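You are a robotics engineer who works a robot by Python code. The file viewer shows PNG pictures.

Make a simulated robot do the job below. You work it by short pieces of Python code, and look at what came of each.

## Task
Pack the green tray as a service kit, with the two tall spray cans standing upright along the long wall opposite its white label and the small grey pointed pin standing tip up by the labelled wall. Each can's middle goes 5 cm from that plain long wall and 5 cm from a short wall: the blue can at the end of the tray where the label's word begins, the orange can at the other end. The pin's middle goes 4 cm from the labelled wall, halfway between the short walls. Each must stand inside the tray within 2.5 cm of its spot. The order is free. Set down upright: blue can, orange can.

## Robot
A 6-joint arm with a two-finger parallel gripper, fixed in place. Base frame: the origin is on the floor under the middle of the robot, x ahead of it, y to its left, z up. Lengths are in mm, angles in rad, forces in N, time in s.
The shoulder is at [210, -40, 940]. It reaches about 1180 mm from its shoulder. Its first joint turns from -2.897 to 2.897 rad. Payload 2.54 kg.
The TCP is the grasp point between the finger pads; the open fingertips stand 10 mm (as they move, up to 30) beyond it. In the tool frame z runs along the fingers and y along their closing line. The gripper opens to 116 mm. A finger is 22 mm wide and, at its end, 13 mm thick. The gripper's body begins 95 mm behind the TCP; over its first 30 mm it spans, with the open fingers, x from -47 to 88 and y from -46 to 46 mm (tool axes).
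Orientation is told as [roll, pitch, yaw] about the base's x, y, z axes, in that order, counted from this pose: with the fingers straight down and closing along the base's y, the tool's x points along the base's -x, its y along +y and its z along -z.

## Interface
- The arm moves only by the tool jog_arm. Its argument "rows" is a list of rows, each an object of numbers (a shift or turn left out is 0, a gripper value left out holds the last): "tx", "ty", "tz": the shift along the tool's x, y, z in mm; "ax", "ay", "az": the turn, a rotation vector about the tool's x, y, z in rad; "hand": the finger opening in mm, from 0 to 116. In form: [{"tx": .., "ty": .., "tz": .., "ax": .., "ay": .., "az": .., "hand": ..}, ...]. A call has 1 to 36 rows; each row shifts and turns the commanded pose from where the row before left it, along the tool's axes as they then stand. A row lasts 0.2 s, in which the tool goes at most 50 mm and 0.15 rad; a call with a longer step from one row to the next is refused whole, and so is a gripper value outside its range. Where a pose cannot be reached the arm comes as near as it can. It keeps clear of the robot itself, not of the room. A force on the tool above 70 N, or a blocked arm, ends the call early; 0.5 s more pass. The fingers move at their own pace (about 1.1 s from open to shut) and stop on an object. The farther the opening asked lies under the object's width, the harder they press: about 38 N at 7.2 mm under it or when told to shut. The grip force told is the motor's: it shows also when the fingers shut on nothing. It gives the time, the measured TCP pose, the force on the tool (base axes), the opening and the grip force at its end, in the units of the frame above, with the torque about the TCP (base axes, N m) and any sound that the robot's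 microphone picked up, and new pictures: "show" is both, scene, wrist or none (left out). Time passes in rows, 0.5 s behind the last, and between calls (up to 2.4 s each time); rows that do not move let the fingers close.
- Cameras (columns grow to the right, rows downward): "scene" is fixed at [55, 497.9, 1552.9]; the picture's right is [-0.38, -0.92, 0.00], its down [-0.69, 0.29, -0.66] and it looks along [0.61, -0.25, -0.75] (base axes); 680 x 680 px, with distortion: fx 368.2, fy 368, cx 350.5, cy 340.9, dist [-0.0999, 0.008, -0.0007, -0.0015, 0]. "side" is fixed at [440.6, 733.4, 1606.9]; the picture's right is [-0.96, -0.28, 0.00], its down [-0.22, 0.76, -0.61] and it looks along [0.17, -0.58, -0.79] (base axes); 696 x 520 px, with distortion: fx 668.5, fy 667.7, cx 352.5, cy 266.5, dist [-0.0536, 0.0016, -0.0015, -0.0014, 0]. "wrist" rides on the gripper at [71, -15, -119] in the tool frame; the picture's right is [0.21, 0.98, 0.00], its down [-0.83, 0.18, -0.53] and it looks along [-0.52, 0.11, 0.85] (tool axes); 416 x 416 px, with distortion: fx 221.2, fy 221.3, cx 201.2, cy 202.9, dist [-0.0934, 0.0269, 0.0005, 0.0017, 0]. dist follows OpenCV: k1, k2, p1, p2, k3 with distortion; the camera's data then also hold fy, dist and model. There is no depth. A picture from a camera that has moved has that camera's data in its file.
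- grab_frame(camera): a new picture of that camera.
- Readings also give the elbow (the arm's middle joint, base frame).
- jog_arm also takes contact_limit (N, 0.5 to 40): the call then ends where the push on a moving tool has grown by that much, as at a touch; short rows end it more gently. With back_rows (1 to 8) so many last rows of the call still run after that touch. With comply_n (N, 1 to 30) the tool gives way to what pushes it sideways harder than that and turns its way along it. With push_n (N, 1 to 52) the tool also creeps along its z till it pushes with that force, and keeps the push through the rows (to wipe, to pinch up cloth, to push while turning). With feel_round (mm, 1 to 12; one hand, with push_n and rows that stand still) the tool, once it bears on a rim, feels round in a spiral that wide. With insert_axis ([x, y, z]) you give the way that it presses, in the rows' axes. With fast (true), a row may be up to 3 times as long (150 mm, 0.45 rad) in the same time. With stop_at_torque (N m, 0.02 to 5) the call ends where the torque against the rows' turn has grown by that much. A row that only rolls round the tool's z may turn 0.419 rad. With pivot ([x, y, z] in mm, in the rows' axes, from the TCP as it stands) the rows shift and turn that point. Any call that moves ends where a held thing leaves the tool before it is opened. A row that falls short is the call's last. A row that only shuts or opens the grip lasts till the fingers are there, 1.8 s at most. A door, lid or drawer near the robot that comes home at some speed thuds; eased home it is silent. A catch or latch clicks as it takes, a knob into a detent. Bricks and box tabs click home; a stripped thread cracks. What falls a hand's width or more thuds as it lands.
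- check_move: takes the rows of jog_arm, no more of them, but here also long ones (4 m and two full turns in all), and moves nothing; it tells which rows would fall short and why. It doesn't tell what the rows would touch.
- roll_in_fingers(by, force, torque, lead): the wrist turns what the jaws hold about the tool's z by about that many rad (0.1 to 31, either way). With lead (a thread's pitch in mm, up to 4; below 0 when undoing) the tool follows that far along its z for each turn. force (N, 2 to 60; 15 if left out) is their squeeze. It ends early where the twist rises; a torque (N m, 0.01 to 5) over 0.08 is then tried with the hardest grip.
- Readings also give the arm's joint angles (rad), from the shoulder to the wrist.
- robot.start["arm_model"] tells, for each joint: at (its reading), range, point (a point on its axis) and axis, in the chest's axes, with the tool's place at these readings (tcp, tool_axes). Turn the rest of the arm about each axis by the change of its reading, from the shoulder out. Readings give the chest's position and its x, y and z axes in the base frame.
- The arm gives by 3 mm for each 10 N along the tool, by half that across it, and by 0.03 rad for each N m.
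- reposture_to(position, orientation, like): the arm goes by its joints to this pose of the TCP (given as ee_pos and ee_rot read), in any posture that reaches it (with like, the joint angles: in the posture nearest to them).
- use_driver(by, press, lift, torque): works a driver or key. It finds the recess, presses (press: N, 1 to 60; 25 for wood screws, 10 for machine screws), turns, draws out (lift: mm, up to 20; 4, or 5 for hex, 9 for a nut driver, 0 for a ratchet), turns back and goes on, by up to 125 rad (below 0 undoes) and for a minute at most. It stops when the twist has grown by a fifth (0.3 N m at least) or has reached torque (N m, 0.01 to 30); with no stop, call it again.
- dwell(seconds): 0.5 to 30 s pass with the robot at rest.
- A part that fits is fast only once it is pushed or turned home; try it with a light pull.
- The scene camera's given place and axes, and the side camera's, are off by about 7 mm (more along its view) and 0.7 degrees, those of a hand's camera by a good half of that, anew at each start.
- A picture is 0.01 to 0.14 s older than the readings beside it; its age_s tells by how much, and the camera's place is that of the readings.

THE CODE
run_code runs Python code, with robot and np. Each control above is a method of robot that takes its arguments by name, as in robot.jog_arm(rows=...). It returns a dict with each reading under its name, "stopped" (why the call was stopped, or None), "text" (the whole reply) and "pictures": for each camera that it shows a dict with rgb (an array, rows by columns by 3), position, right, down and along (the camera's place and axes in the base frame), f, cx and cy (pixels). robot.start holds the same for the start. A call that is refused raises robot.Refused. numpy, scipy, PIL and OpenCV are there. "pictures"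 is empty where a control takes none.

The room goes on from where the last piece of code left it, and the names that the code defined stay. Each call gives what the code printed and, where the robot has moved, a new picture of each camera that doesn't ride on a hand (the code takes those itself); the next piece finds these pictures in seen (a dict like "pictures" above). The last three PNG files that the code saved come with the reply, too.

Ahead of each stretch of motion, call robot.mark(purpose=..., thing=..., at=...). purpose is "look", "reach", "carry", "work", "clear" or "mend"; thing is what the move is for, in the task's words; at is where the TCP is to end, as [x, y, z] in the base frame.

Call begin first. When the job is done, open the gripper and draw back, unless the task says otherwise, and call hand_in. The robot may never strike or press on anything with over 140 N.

Request:
begin()

```text
The code runs in /workdir/runs/start0.
t: 0.0
ee_pos: [482.7, -83.1, 1105.0]
ee_rot: [0.003, 0.0, 0.0]
force: [0.3, 0.3, 0.6]
torque: [-0.03, 0.02, 0.03]
width: 116.0
gripper_force: 0.1
joint angles: [0.159, -0.515, 0.0, 1.515, 0.002, 1.571, -0.159]
elbow: [-5.7, -3.7, 1328.0]
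chest position: [211.1, 0.0, 938.9]
chest axes: [[1.0, 0.0004, -0.0005], [-0.0004, 1.0, 0.0002], [0.0005, -0.0002, 1.0]]
at 0 s; pictures: scene, side
```

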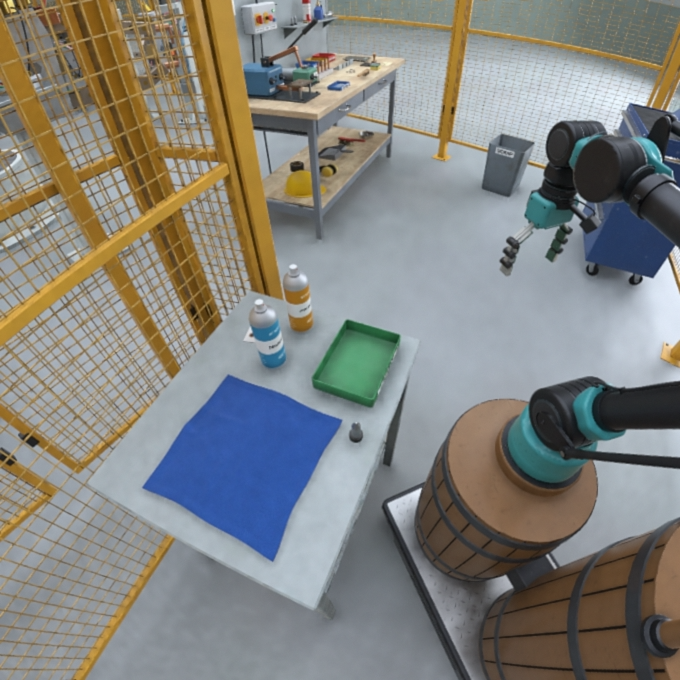

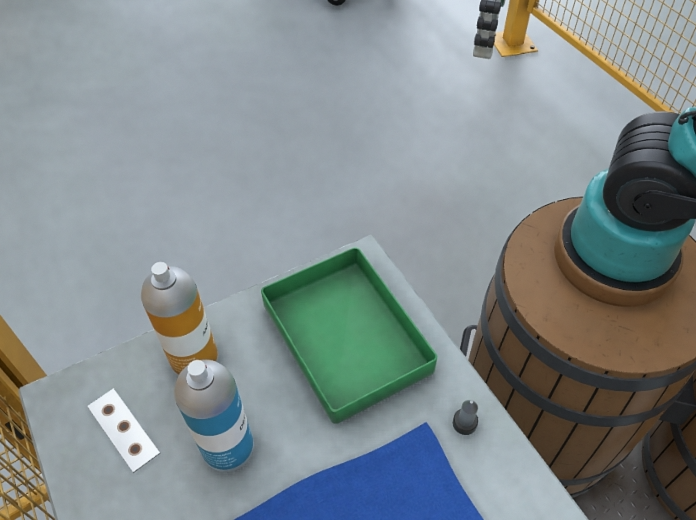

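```python
import cv2
from PIL import Image
print(robot.start.keys())
print(robot.start['arm_model'])
print(robot.start['text'])
P={}
for c in ['scene','side','wrist']:
    r=robot.grab_frame(camera=c)
    P[c]=r['pictures'][c]
    print(c,{k:v for k,v in P[c].items() if k!='rgb'})
def crop(p,box,s,fn):
    im=Image.fromarray(p['rgb'] if isinstance(p,dict) else p).crop(box)
    im=im.resize((im.width*s,im.height*s),Image.BICUBIC); im.save(fn)
crop(P['scene'],(220,250,440,470),5,'a.png')
crop(P['side'],(70,220,520,520),3,'b.png')
crop(P['wrist'],(0,0,416,416),2,'c.png')
```

```text
dict_keys(['stopped', 'text', 't', 'ee_pos', 'ee_rot', 'force', 'torque', 'width', 'gripper_force', 'joint angles', 'elbow', 'chest position', 'chest axes', 'pictures', 'arm_model'])
{'at': [0.15865, -0.51522, 0.0, 1.51512, 0.00192, 1.56992, -0.15952], 'range': [[-2.86234, 2.86234], [-0.90757, 1.46608], [0.0, 0.0], [0.48869, 2.9147], [-2.86234, 2.86234], [-2.00713, 2.00713], [-3.00197, 3.00197]], 'point': [[-0.4, -39.8, -159.2], [-0.4, -39.8, 0.8], [-65.5, -29.3, 117.0], [-217.2, -5.0, 388.1], [172.0, -67.3, 410.2], [270.7, -83.1, 410.3], [270.9, -83.0, 345.3]], 'axis': [[0.0005, -0.0002, -1.0], [0.0, 0.0, 0.0], [0.0, 0.0, 0.0], [0.0, 0.0, 0.0], [0.9874, -0.158, 0.0005], [0.158, 0.9874, 0.0017], [0.0016, 0.0015, -1.0]], 'slides': [False, False, False, False, False, False, False], 'tcp': [271.1, -82.7, 165.3], 'tool_axes': [[-1.0, -0.0009, -0.0016], [-0.0009, 1.0, 0.0015], [0.0016, 0.0015, -1.0]]}
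t: 0.0
ee_pos: [482.7, -83.1, 1105.0]
ee_rot: [0.003, 0.0, 0.0]
force: [0.3, 0.3, 0.6]
torque: [-0.03, 0.02, 0.03]
width: 116.0
gripper_force: 0.1
joint angles: [0.159, -0.515, 0.0, 1.515, 0.002, 1.571, -0.159]
elbow: [-5.7, -3.7, 1328.0]
chest position: [211.1, 0.0, 938.9]
chest axes: [[1.0, 0.0004, -0.0005], [-0.0004, 1.0, 0.0002], [0.0005, -0.0002, 1.0]]
scene {'position': array([  55. ,  497.9, 1552.9]), 'right': array([-0.3842, -0.9232,  0.    ]), 'down': array([-0.6908,  0.2875, -0.6634]), 'along': array([ 0.6125, -0.2549, -0.7482]), 'f': 368.2, 'cx': 350.5, 'cy': 340.9, 'fy': 368.0, 'dist': array([-0.0999,  0.008 , -0.0007, -0.0015,  0.    ]), 'model': 'radial', 'age_s': 0.041}
side {'position': array([ 440.6,  733.4, 1606.9]), 'right': array([-0.9609, -0.2768,  0.    ]), 'down': array([-0.22  ,  0.7637, -0.6069]), 'along': array([ 0.168 , -0.5832, -0.7948]), 'f': 668.5, 'cx': 352.5, 'cy': 266.5, 'fy': 667.7, 'dist': array([-0.0536,  0.0016, -0.0015, -0.0014,  0.    ]), 'model': 'radial', 'age_s': 0.018}
wrist {'position': array([ 410.7,  -97.5, 1222.5]), 'right': array([-0.2165,  0.9762,  0.0017]), 'down': array([0.8242, 0.1819, 0.5363]), 'along': array([ 0.5233,  0.1175, -0.844 ]), 'f': 221.2, 'cx': 201.2, 'cy': 202.9, 'fy': 221.3, 'dist': array([-0.0934,  0.0269,  0.0005,  0.0017,  0.    ]), 'model': 'radial', 'age_s': 0.036}
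at 0 s; pictures: a.png, b.png, c.png
```

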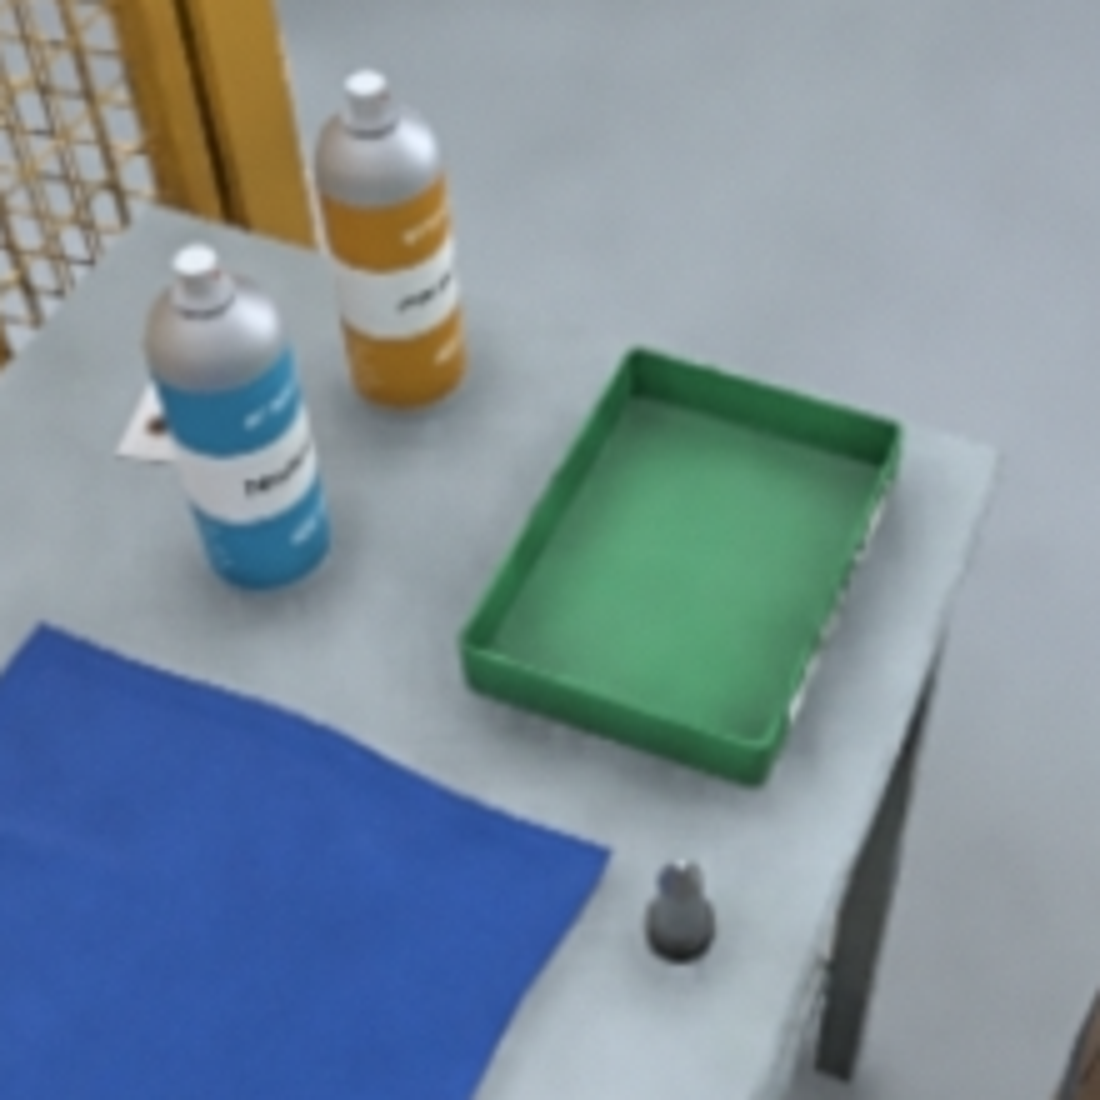

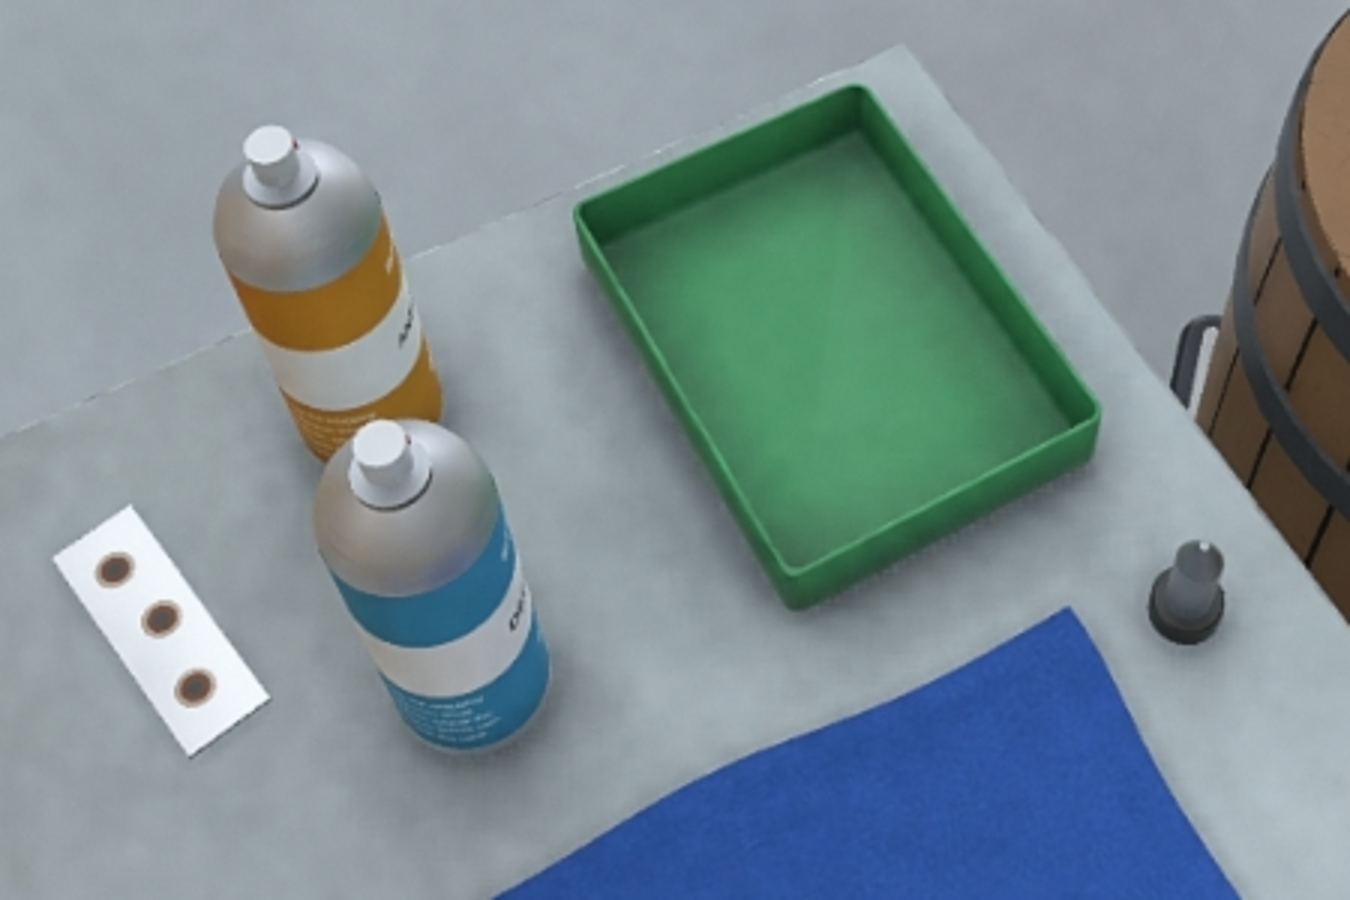

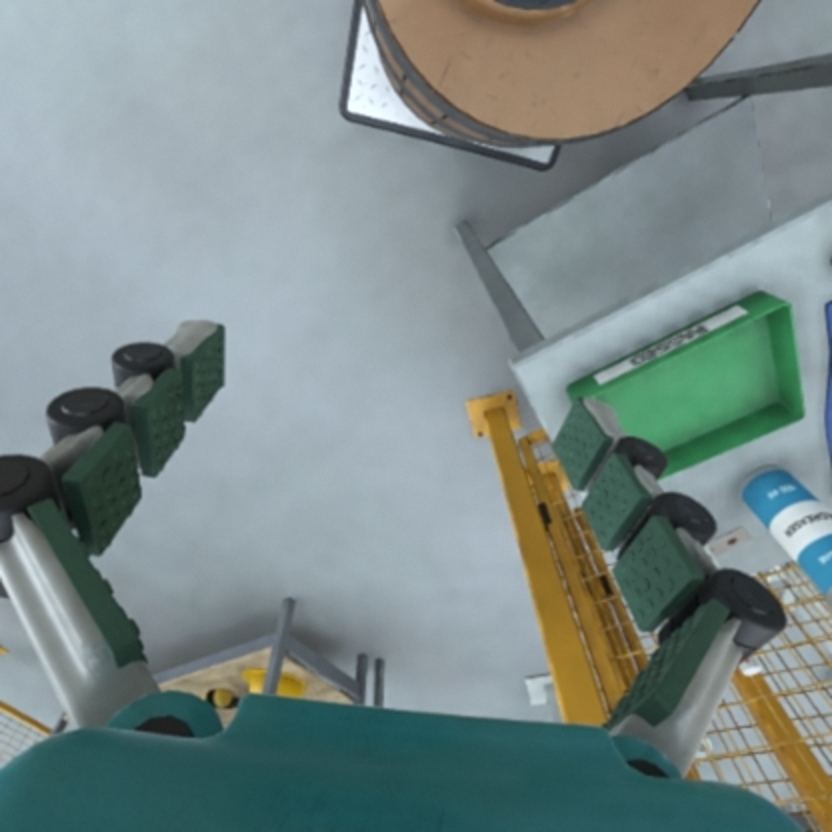

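```python
def K(p): return np.array([[p['f'],0,p['cx']],[0,p.get('fy',p['f']),p['cy']],[0,0,1.]])
def Rm(p):
    M=np.array([p['right'],p['down'],p['along']],float); u,s,vt=np.linalg.svd(M); return u@vt
def ray(p,uv):
    n=cv2.undistortPointsIter(np.array([[uv]],float),K(p),np.array(p['dist'],float),None,None,(3,100,1e-9))[0,0]
    d=Rm(p).T@np.array([n[0],n[1],1.]); return np.array(p['position'],float),d/np.linalg.norm(d)
def proj(p,X):
    X=np.atleast_2d(np.array(X,float)); Xc=(X-p['position'])@Rm(p).T
    return cv2.projectPoints(Xc,np.zeros(3),np.zeros(3),K(p),np.array(p['dist'],float))[0][:,0]
def tri(obs):
    A=np.zeros((3,3));b=np.zeros(3);rs=[ray(p,uv) for p,uv in obs]
    for o,d in rs:
        M=np.eye(3)-np.outer(d,d);A+=M;b+=M@o
    X=np.linalg.solve(A,b)
    return X.round(1),[round(float(np.linalg.norm(np.cross(X-o,d))),1) for o,d in rs]
def onz(p,uv,z):
    o,d=ray(p,uv); return o+d*(z-o[2])/d[2]
sa=lambda x,y:(220+(x+.5)/5-.5,250+(y+.5)/5-.5)
sb=lambda x,y:(70+(x+.5)/3-.5,220+(y+.5)/3-.5)
pts={'rim far-plain':((636,349),(576,208)),'rim far-label':((900,424),(861,84)),'rim near-label':((775,742),(1101,412)),'rim near-plain':((461,642),(792,576)),
'orange top':((366,83),(268,144)),'blue top':((195,259),(380,442)),'pin tip':((682,862),(1204,545)),'table corner':((997,449),(902,43)),'cloth':((611,851),(1070,605))}
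for k,(a,b) in pts.items(): print(k,tri([(P['scene'],sa(*a)),(P['side'],sb(*b))]))
im=Image.fromarray(P['wrist']['rgb']).crop((270,120,416,260)).rotate(180).resize((146*7,140*7),Image.BICUBIC); im.save('c.png')
crop(P['side'],(440,385,500,445),14,'b.png')
crop(P['scene'],(335,410,380,455),18,'a.png')
```

```text
rim far-plain (array([719.9, 234.5, 831. ]), [3.8, 3.8])
rim far-label (array([608.6, 129.5, 838.1]), [3.6, 3.6])
rim near-label (array([457.5, 273.7, 832.3]), [5.3, 5.3])
rim near-plain (array([565.2, 388.6, 835.1]), [4.6, 4.6])
orange top (array([ 781.4,  349.8, 1003.4]), [3.1, 3.1])
blue top (array([ 687. ,  456.6, 1004.5]), [3.1, 3.1])
pin tip (array([403. , 342.6, 862. ]), [3.3, 3.3])
table corner (array([603.6,  66.4, 797.6]), [2.5, 2.5])
cloth (array([450.4, 356.7, 804. ]), [2.9, 2.9])
at 0 s; pictures: c.png, b.png, a.png
```

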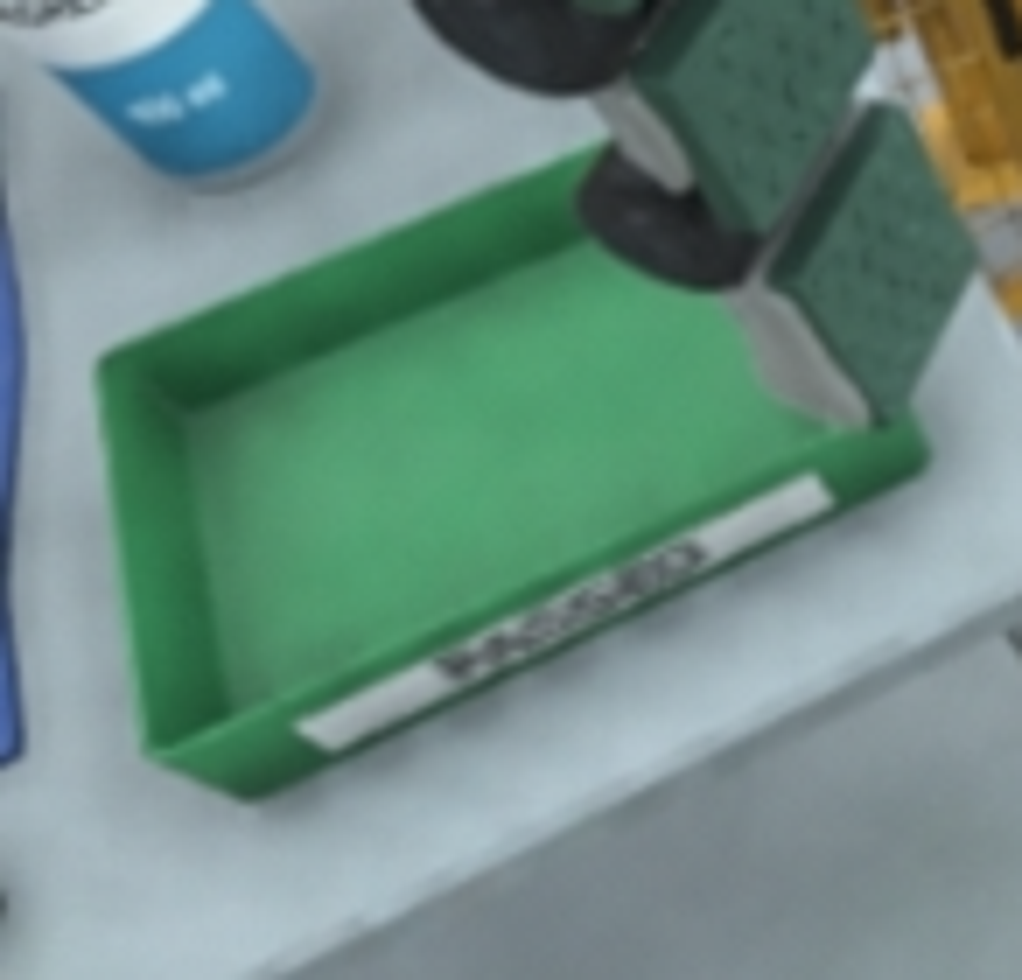

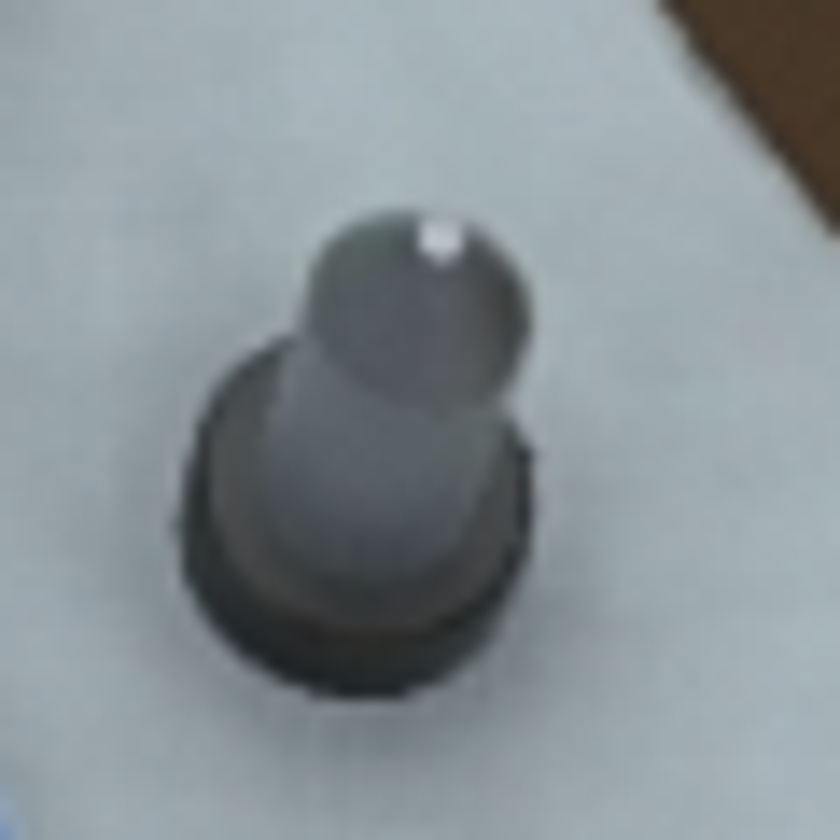

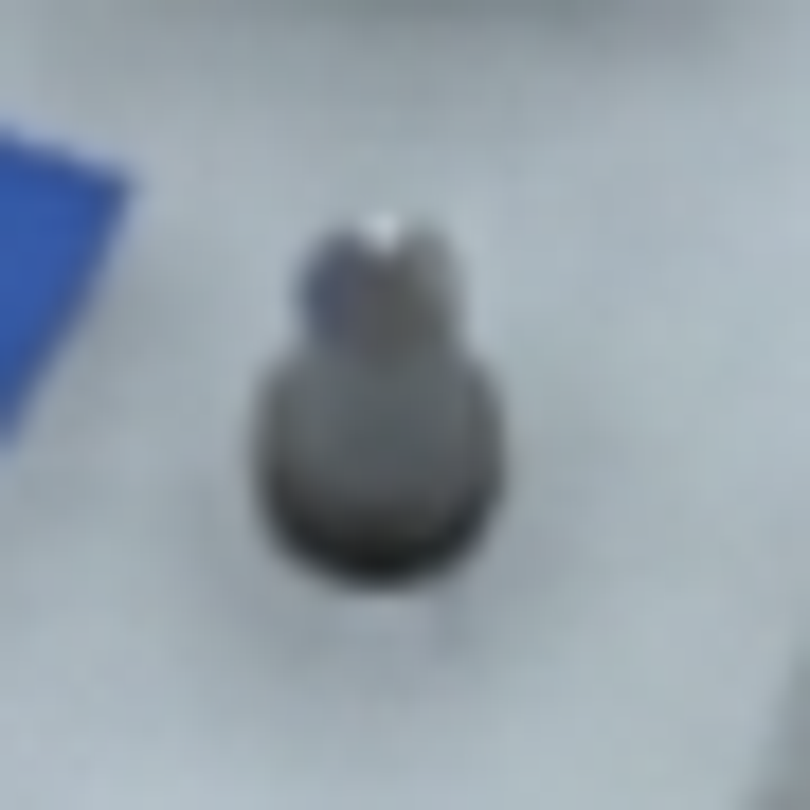

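```python
from scipy.spatial.transform import Rotation as Ro, Slerp
from scipy.optimize import least_squares
from PIL import ImageDraw
R0=np.diag([-1.,1,-1])
def RT(rpy): return Ro.from_euler('xyz',rpy).as_matrix()@R0
state={'pos':np.array(robot.start['ee_pos'],float),'rot':np.array(robot.start['ee_rot'],float),'hand':116.}
def rounded(pts,rad):
    pts=[np.array(p,float) for p in pts]; out=[pts[0]]
    for i in range(1,len(pts)-1):
        a,b,c=pts[i-1:i+2]; r=rad[i-1] if hasattr(rad,'__len__') else rad
        la,lc=np.linalg.norm(a-b),np.linalg.norm(c-b)
        ra=min(r,la*(0.95 if i==1 else .5)); rc=min(r,lc*(0.95 if i==len(pts)-2 else .5))
        p0=b+(a-b)/la*ra;p2=b+(c-b)/lc*rc
        for t in np.linspace(0,1,20): out.append((1-t)**2*p0+2*t*(1-t)*b+t*t*p2)
    out.append(pts[-1]); return np.array(out)
def plan(way,yaw=None,hand=None,step=40,acc=12,rad=40,turn=(0,1),hspan=(0,1),rpy=None):
    p0=state['pos'];Ra=RT(state['rot'])
    Rb=RT(rpy) if rpy is not None else (Ra if yaw is None else RT([0,0,yaw]))
    C=rounded([p0]+list(way),rad); s=np.r_[0,np.cumsum(np.linalg.norm(np.diff(C,axis=0),axis=1))]; L=s[-1]
    sl=Slerp([0,1],Ro.from_matrix([Ra,Rb]))
    for n in range(1,60):
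        v=np.array([min(step,acc*(i+1),acc*(n-i)) for i in range(n)],float)
        if v.sum()<L: continue
        u=np.cumsum(v)/v.sum(); rows=[];pp=p0;Rp=Ra;ok=True;ps=[]
        for ui in u:
            p=np.array([np.interp(ui*L,s,C[:,k]) for k in range(3)])
            Rn=sl(np.clip((ui-turn[0])/(turn[1]-turn[0]),0,1)).as_matrix()
            t=Rp.T@(p-pp);a=Ro.from_matrix(Rp.T@Rn).as_rotvec()
            if np.linalg.norm(a)>0.14: ok=False
            row=dict(zip(['tx','ty','tz','ax','ay','az'],map(float,np.r_[t,a])))
            if hand is not None: row['hand']=float(state['hand']+(hand-state['hand'])*np.clip((ui-hspan[0])/(hspan[1]-hspan[0]),0,1))
            rows.append(row);pp=p;Rp=Rn;ps.append(p)
        if ok: return rows
def upd(r,hand=None):
    state['pos']=np.array(r['ee_pos'],float);state['rot']=np.array(r['ee_rot'],float)
    if hand is not None: state['hand']=hand
    print(r['text'])
def go(rows,**kw):
    r=robot.jog_arm(rows=rows,**kw)
    hs=[x['hand'] for x in rows if 'hand' in x]
    upd(r,hs[-1] if hs else None); return r
# sizes by overlay
def overlay(p,box,s,curves,fn):
    im=Image.fromarray(p['rgb']).crop(box); im=im.resize((im.width*s,im.height*s),Image.BICUBIC); d=ImageDraw.Draw(im)
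    for c in curves:
        q=(proj(p,c)-np.array(box[:2])+.5)*s-.5
        if len(q)==1: d.ellipse([q[0,0]-3,q[0,1]-3,q[0,0]+3,q[0,1]+3],outline='red')
        else: d.line([tuple(x) for x in q],fill='red',width=1)
    im.save(fn)
def circ(xy,z,r):
    t=np.linspace(0,2*np.pi,60); return np.c_[xy[0]+r*np.cos(t),xy[1]+r*np.sin(t),np.full(60,z)]
S=P['side']
pin=onz(S,sb(1204,545),858); bl=onz(S,sb(380,442),1004); og=onz(S,sb(268,144),1004)
print(pin,bl,og,onz(S,(20,388),800))
overlay(S,(440,385,500,445),14,[circ(pin,800,16),circ(pin,812,16),circ(pin,845,10)],'b.png')
overlay(S,(120,250,280,490),5,[circ(c,z,r) for c in (bl,og) for z,r in [(800,33),(955,33),(1004,8)]],'a.png')
rows=plan([[403,343,940]],yaw=np.pi/4,hand=62,step=48)
print(len(rows),robot.check_move(rows=rows)['text'])
```

```text
[401.46603324 343.90520161 858.        ] [ 685.41055665  459.47789441 1004.        ] [ 778.93042536  353.62010014 1004.        ] [984.86491286 464.53582254 800.        ]
13 every row is in reach
at 0 s; pictures: scene, side, b.png, a.png
```

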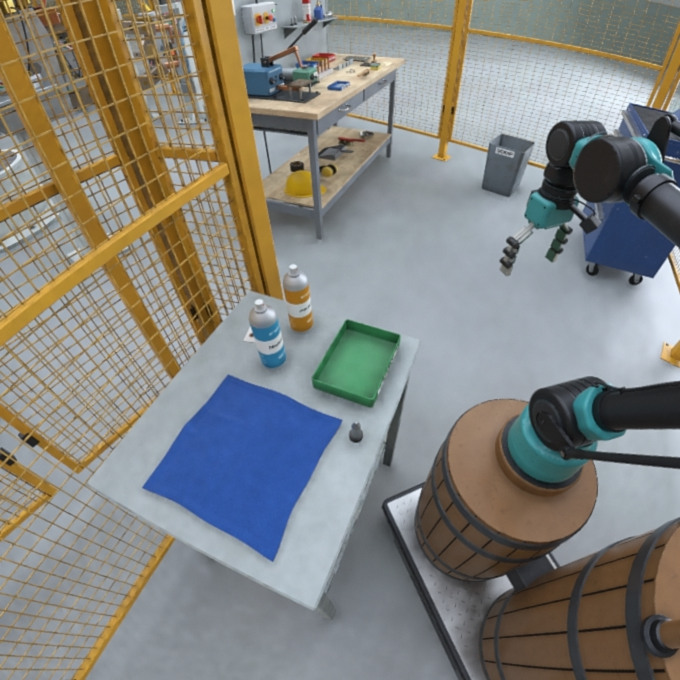

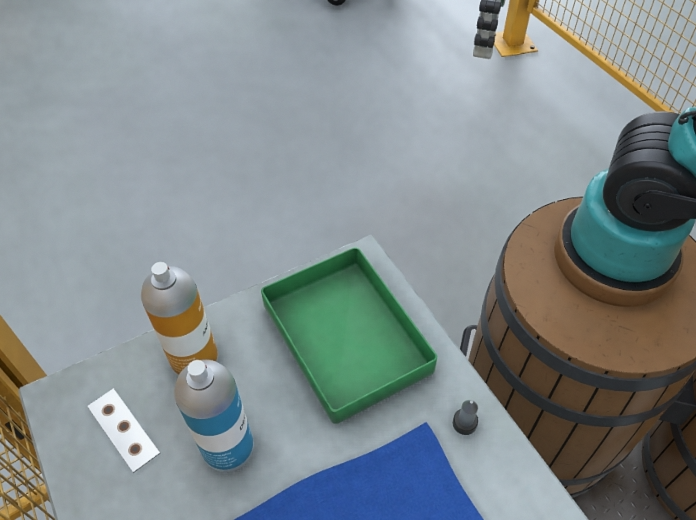

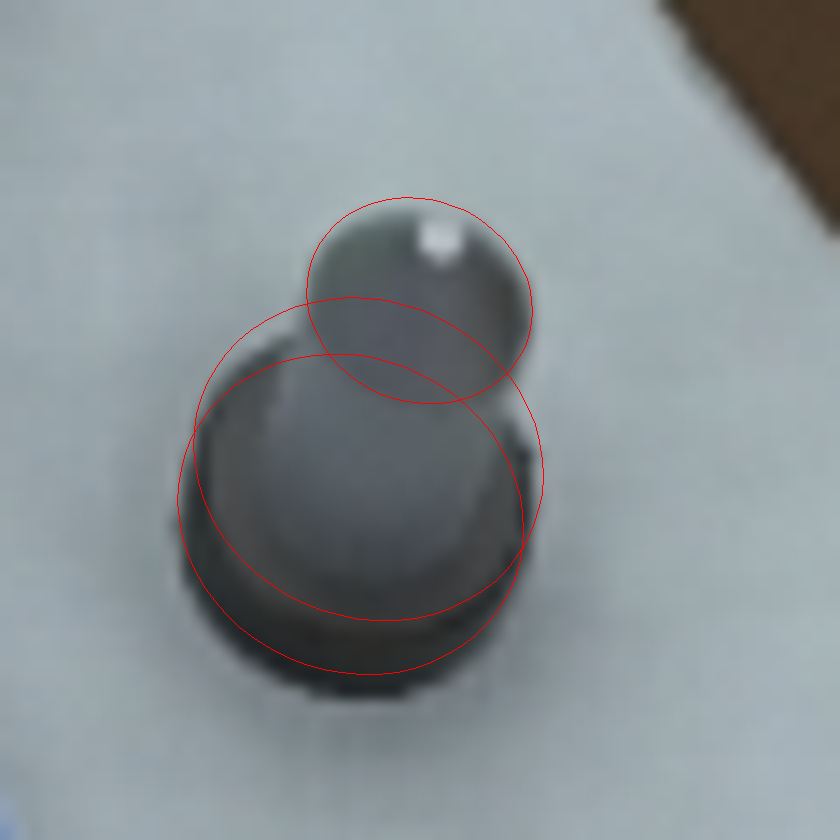

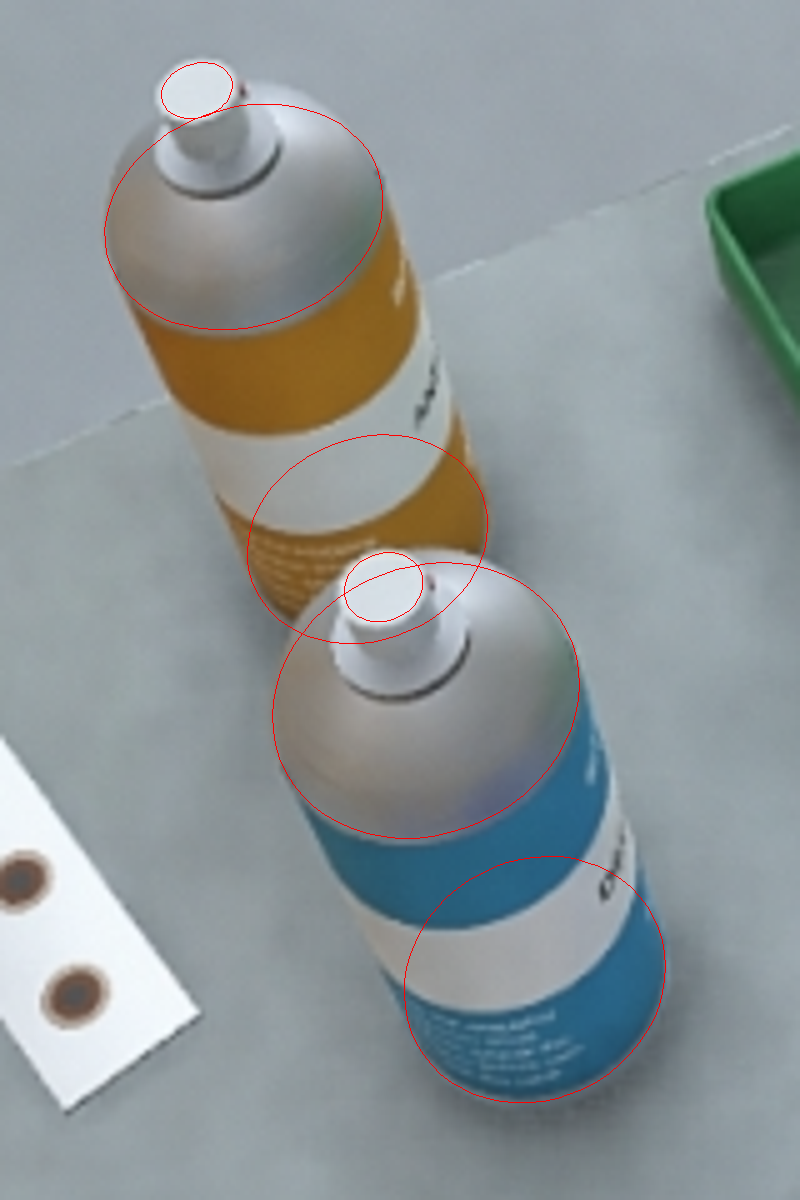

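```python
robot.mark(purpose='reach',thing='small grey pointed pin',at=[403,343,845])
rows=plan([[403,343,1000],[403,343,925]],yaw=np.pi/4,hand=60,step=46,rad=90,turn=(0,.9),hspan=(0,.8))
r=go(rows,show='wrist')
W1=robot.grab_frame(camera='wrist')['pictures']['wrist']; W1pose=(state['pos'].copy(),state['rot'].copy())
overlay(W1,(0,0,416,416),3,[[[403,343,862]]],'c.png')
```

```text
t: 3.8
ee_pos: [402.9, 342.0, 925.1]
ee_rot: [0.001, 0.002, 0.779]
force: [0.1, 0.4, 0.9]
torque: [0.0, -0.02, 0.03]
width: 60.5
gripper_force: 0.0
joint angles: [-1.105, -0.01, 0.0, 2.143, 0.002, 1.571, 0.325]
elbow: [208.1, -44.7, 1384.3]
joints allow a turn about the tool's z of: [2.618, -3.316]
chest position: [210.8, 0.2, 939.9]
chest axes: [[1.0, 0.0, -0.0005], [0.0, 1.0, -0.0005], [0.0005, 0.0005, 1.0]]
at 4 s; pictures: scene, side, c.png
```

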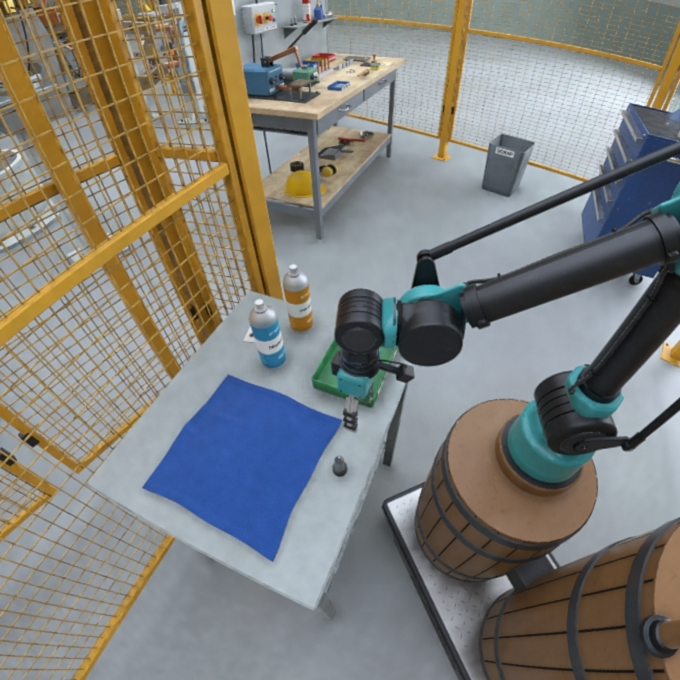

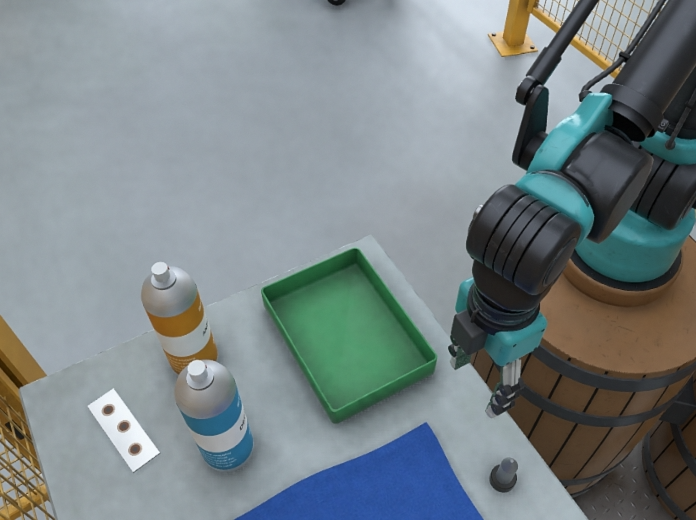

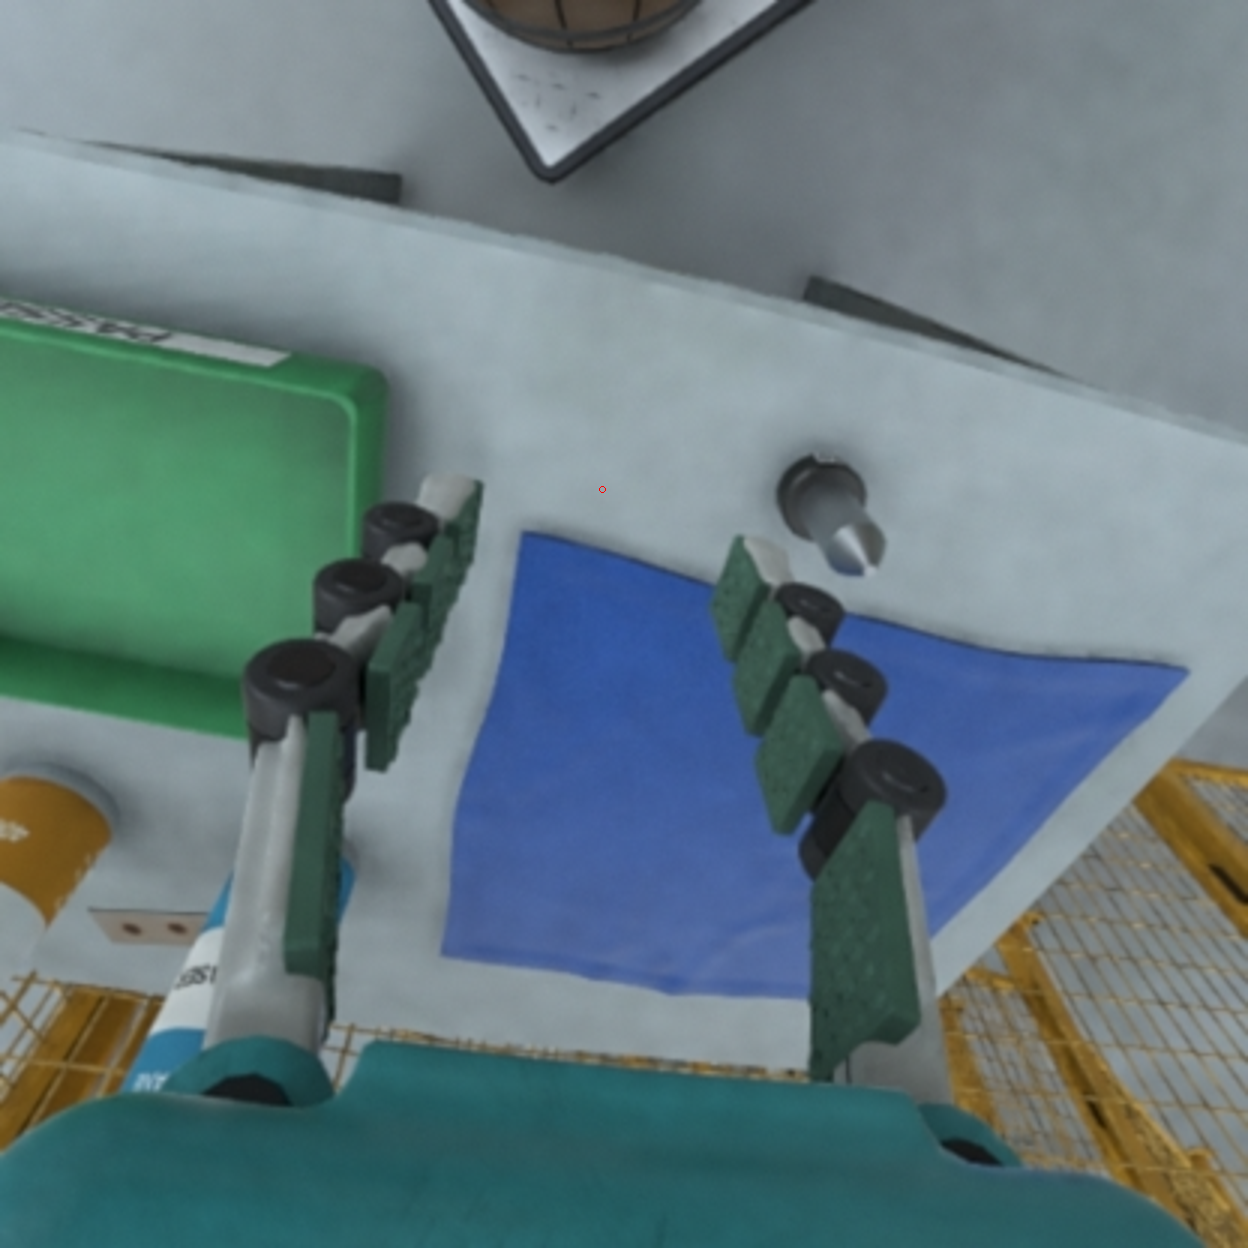

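```python
Q={c:robot.grab_frame(camera=c)['pictures'][c] for c in ['scene','side','wrist']}
for c in ['scene','side']:
    print(c,np.abs(cv2.GaussianBlur(Q[c]['rgb'].astype(float)-seen[c]['rgb'],(0,0),1.5)).max())
print(np.abs(cv2.GaussianBlur(Q['wrist']['rgb'].astype(float)-W1['rgb'],(0,0),1.5)).max())
crop(Q['scene'],(300,380,400,490),10,'a.png')
crop(Q['side'],(410,320,550,510),6,'b.png')
crop(Q['wrist'],(120,120,320,240),7,'c.png')
```

```text
scene 1.7517254872137025
side 4.988772716114925
20.97216403570253
at 4 s; pictures: a.png, b.png, c.png
```

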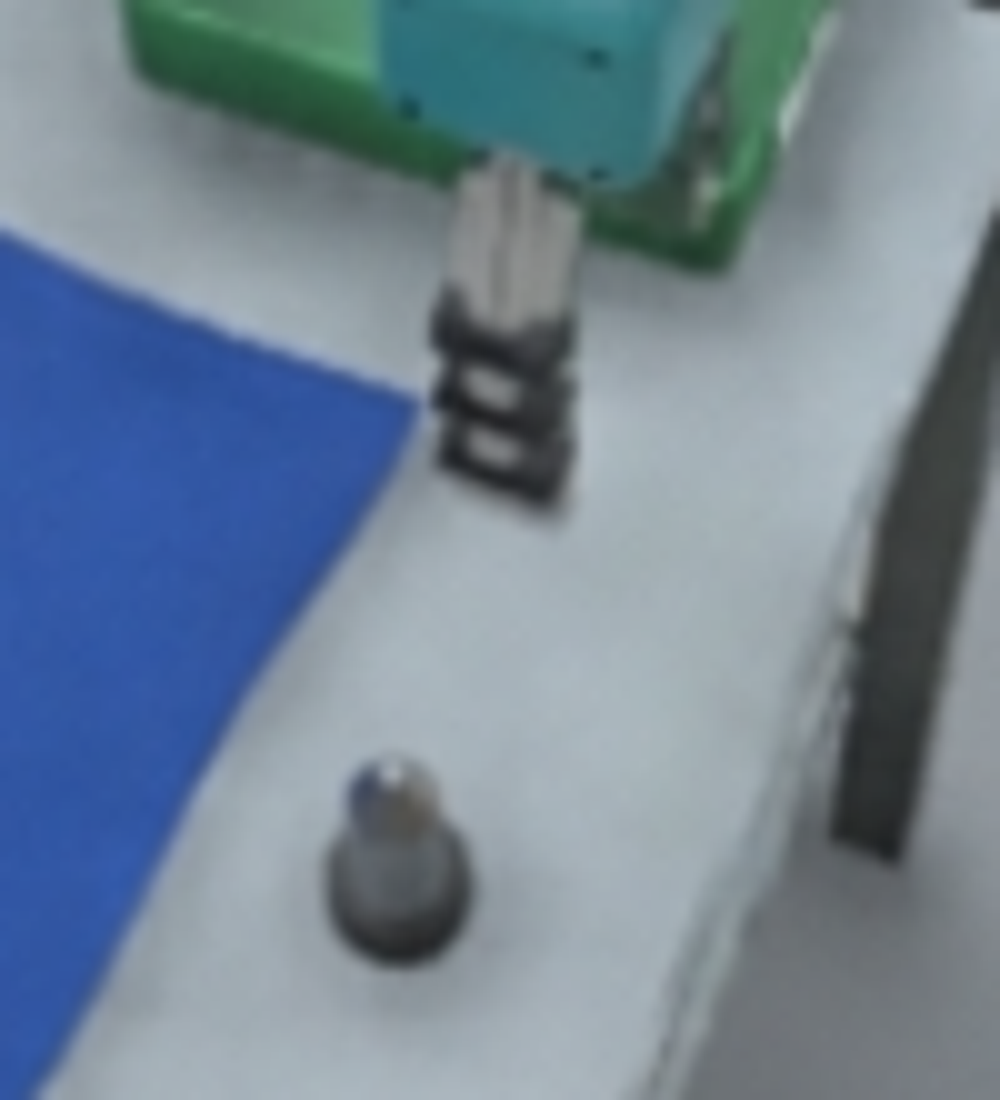

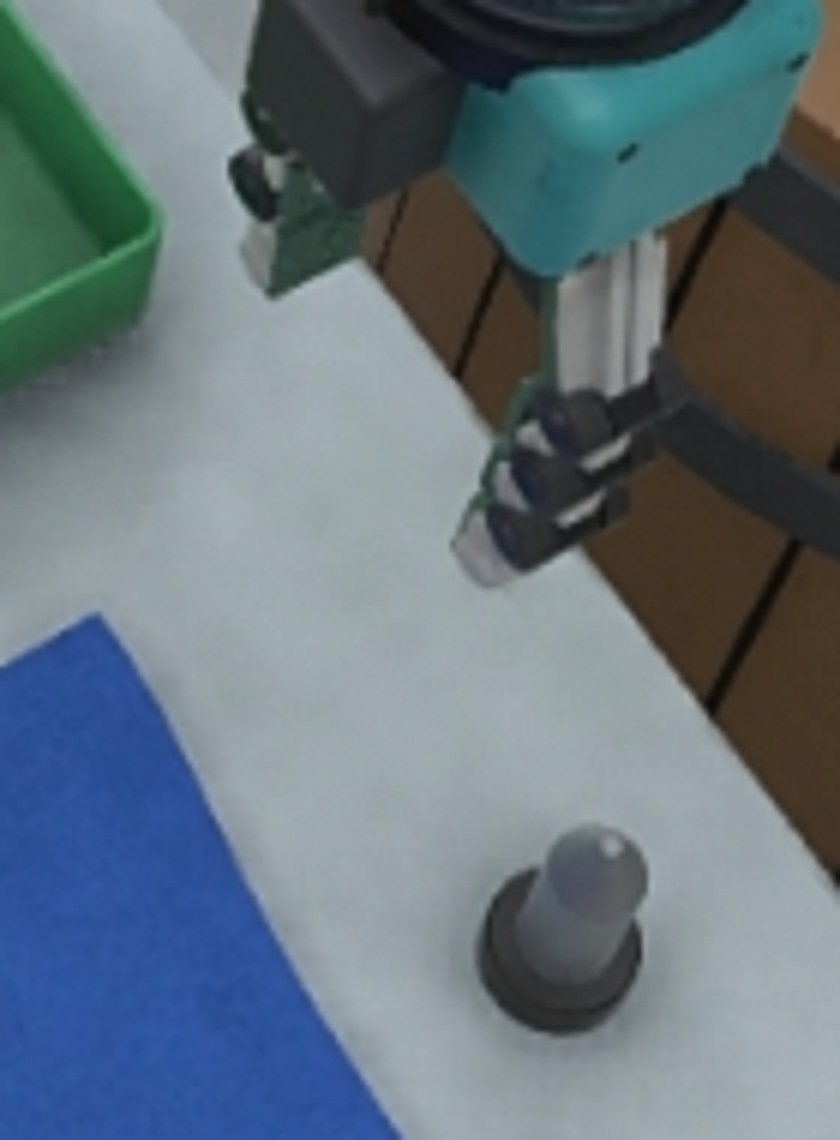

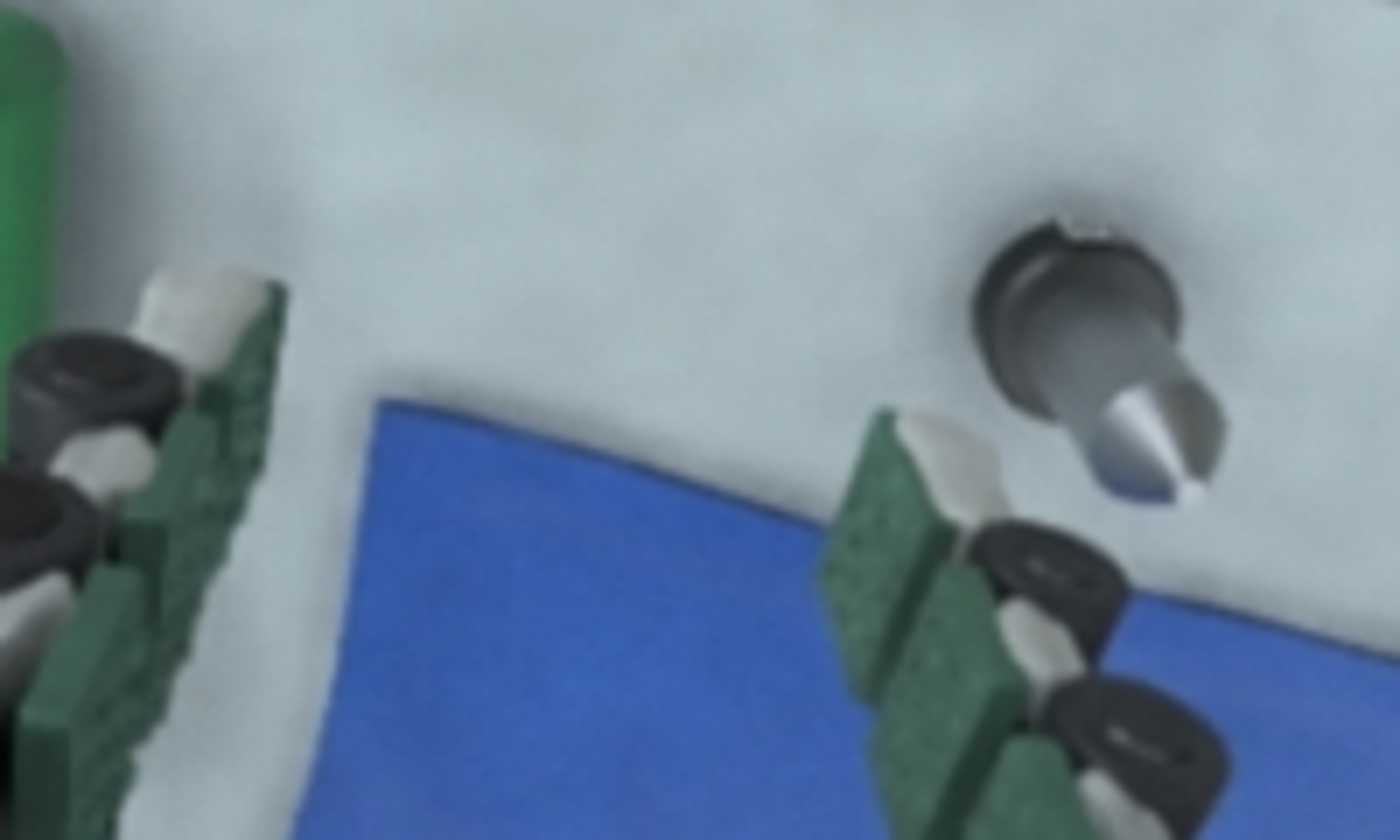

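```python
def cc(x0,y0,s): return lambda x,y:(x0+(x+.5)/s-.5,y0+(y+.5)/s-.5)
qa,qb,qc,w3,w2=cc(300,380,10),cc(410,320,6),cc(120,120,7),cc(0,0,3),cc(0,0,2)
wr=lambda x,y:(416-(x+.5)/7-.5,260-(y+.5)/7-.5)
views={'sc':('scene',P['scene']),'si':('side',P['side']),'w0':('wrist',P['wrist']),'w1':('wrist',Q['wrist'])}
obs={k:{'sc':sa(*a),'si':sb(*b)} for k,(a,b) in pts.items()}
obs['rim far-plain']={'sc':sa(636,351),'si':sb(578,209)}
obs['rim far-label']={'sc':sa(898,425),'si':sb(860,86)}
obs['rim near-label']={'sc':sa(772,742),'si':sb(1098,412),'w1':w3(352,404),'w0':wr(152,750)}
obs['rim near-plain']={'sc':sa(464,642),'si':sb(793,575),'w0':wr(102,362)}
obs['pin2']={'sc':qa(390,775),'si':qb(610,847),'w1':qc(1189,492)}
obs['cloth']['w1']=qc(378,399)
obs['cloth2']={'sc':sa(42,622),'w1':w3(441,955)}
obs['cloth3']={'sc':(273.5,561),'w1':w3(1190,668)}
obs['table corner']['w0']=w2(510,363)
obs['card']={'si':sb(131,505),'w1':w3(88,908)}
T1=(state['pos'].copy(),RT(state['rot']))
fing=[('w1',T1,(1,-1),qc(288,286)),('w1',T1,(1,1),qc(880,410)),('w1',T1,(-1,1),qc(818,570)),('si',T1,(-1,-1),qb(272,297)),('si',T1,(1,-1),qb(362,257)),('si',T1,(-1,1),qb(452,545))]
ci={'scene':0,'side':1,'wrist':2}
def adj(p,d):
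    R=Rm(p);R2=Ro.from_rotvec(d[3:]).as_matrix()@R
    q=dict(p);q['position']=np.array(p['position'])+R.T@d[:3];q['right'],q['down'],q['along']=R2;return q
def BA():
    names=list(obs); X0=np.array([tri([(views[v][1],uv) for v,uv in obs[n].items()])[0] for n in names])
    def res(x):
        D=x[:18].reshape(3,6);zt,hw=x[18:20];X=x[20:].reshape(-1,3);o=[]
        V={k:adj(p,D[ci[c]]) for k,(c,p) in views.items()}
        for n,Xi in zip(names,X):
            for v,uv in obs[n].items(): o+=list((proj(V[v],Xi)[0]-uv)/0.6)
        for v,(t,R),(sx,sy),uv in fing: o+=list((proj(V[v],t+R@[sx*hw,sy*30.2,zt])[0]-uv)/1.0)
        for i,k in enumerate([1,1,.55]): o+=list(D[i,:3]/(np.array([4,4,7])*k))+list(D[i,3:]/(0.008*k))
        o+=[(hw-11)/1.,(zt-22)/8]
        return np.array(o)
    s=least_squares(res,np.r_[np.zeros(18),22,11,X0.ravel()],loss='soft_l1',x_scale='jac')
    D=s.x[:18].reshape(3,6);print(D.round(4),s.x[18:20],s.cost,np.abs(s.fun).max())
    X=dict(zip(names,s.x[20:].reshape(-1,3)))
    for n in names: print(n,X[n].round(1))
    return D,X
np.set_printoptions(suppress=True)
D,X=BA()
```

```text
[[-3.4508 -0.8187  2.8731  0.0031  0.0006 -0.0084]
 [-0.4438 -2.06    7.258  -0.0004 -0.0016 -0.01  ]
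 [-0.6808 -0.3099 -1.6532  0.0029  0.0003  0.0028]] [24.32385595 10.31935683] 13.64029307347851 3.4573903911494126
rim far-plain [714.4 238.1 837.4]
rim far-label [605.6 135.4 842.3]
rim near-label [457.7 283.2 842.1]
rim near-plain [564.3 390.1 839.9]
orange top [ 775.6  351.1 1009.5]
blue top [ 683.8  456.8 1010.5]
pin tip [404.3 345.8 865.4]
table corner [602.   64.8 794.7]
cloth [451.9 358.6 807.3]
pin2 [347.2 408.  866.1]
cloth2 [683.4 576.9 806.5]
cloth3 [227.9 584.6 808. ]
card [863.2 421.1 802.4]
at 4 s; pictures: none, as the robot has not moved
```

```python
def frame(c): return adj(robot.grab_frame(camera=c)['pictures'][c],D[ci[c]])
robot.mark(purpose='reach',thing='small grey pointed pin',at=[347.2,408,852])
rows=plan([[347.2,408,920],[347.2,408,852]],yaw=np.pi/4,hand=50,step=22,acc=8,rad=30,hspan=(.5,1))
r=go(rows)
W2raw=robot.grab_frame(camera='wrist')['pictures']['wrist'];W2=adj(W2raw,D[2]);T2=(state['pos'].copy(),RT(state['rot']))
overlay(W2,(100,100,320,300),5,[[X['pin2']],circ(X['pin2'],804,16),circ(X['pin2'],851,10)],'c.png')
```

```text
t: 6.0
ee_pos: [346.1, 409.4, 849.3]
ee_rot: [0.0, -0.004, 0.796]
force: [-0.3, -0.4, -0.5]
torque: [0.01, 0.04, -0.02]
width: 50.4
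gripper_force: 0.0
joint angles: [-1.278, 0.202, 0.0, 2.358, -0.002, 1.567, 0.482]
elbow: [234.3, 46.0, 1375.8]
joints allow a turn about the tool's z of: [2.443, -3.491]
chest position: [210.8, 0.6, 939.9]
chest axes: [[1.0, 0.0, -0.0005], [0.0, 1.0, -0.0009], [0.0005, 0.0009, 1.0]]
at 6 s; pictures: scene, side, c.png
```

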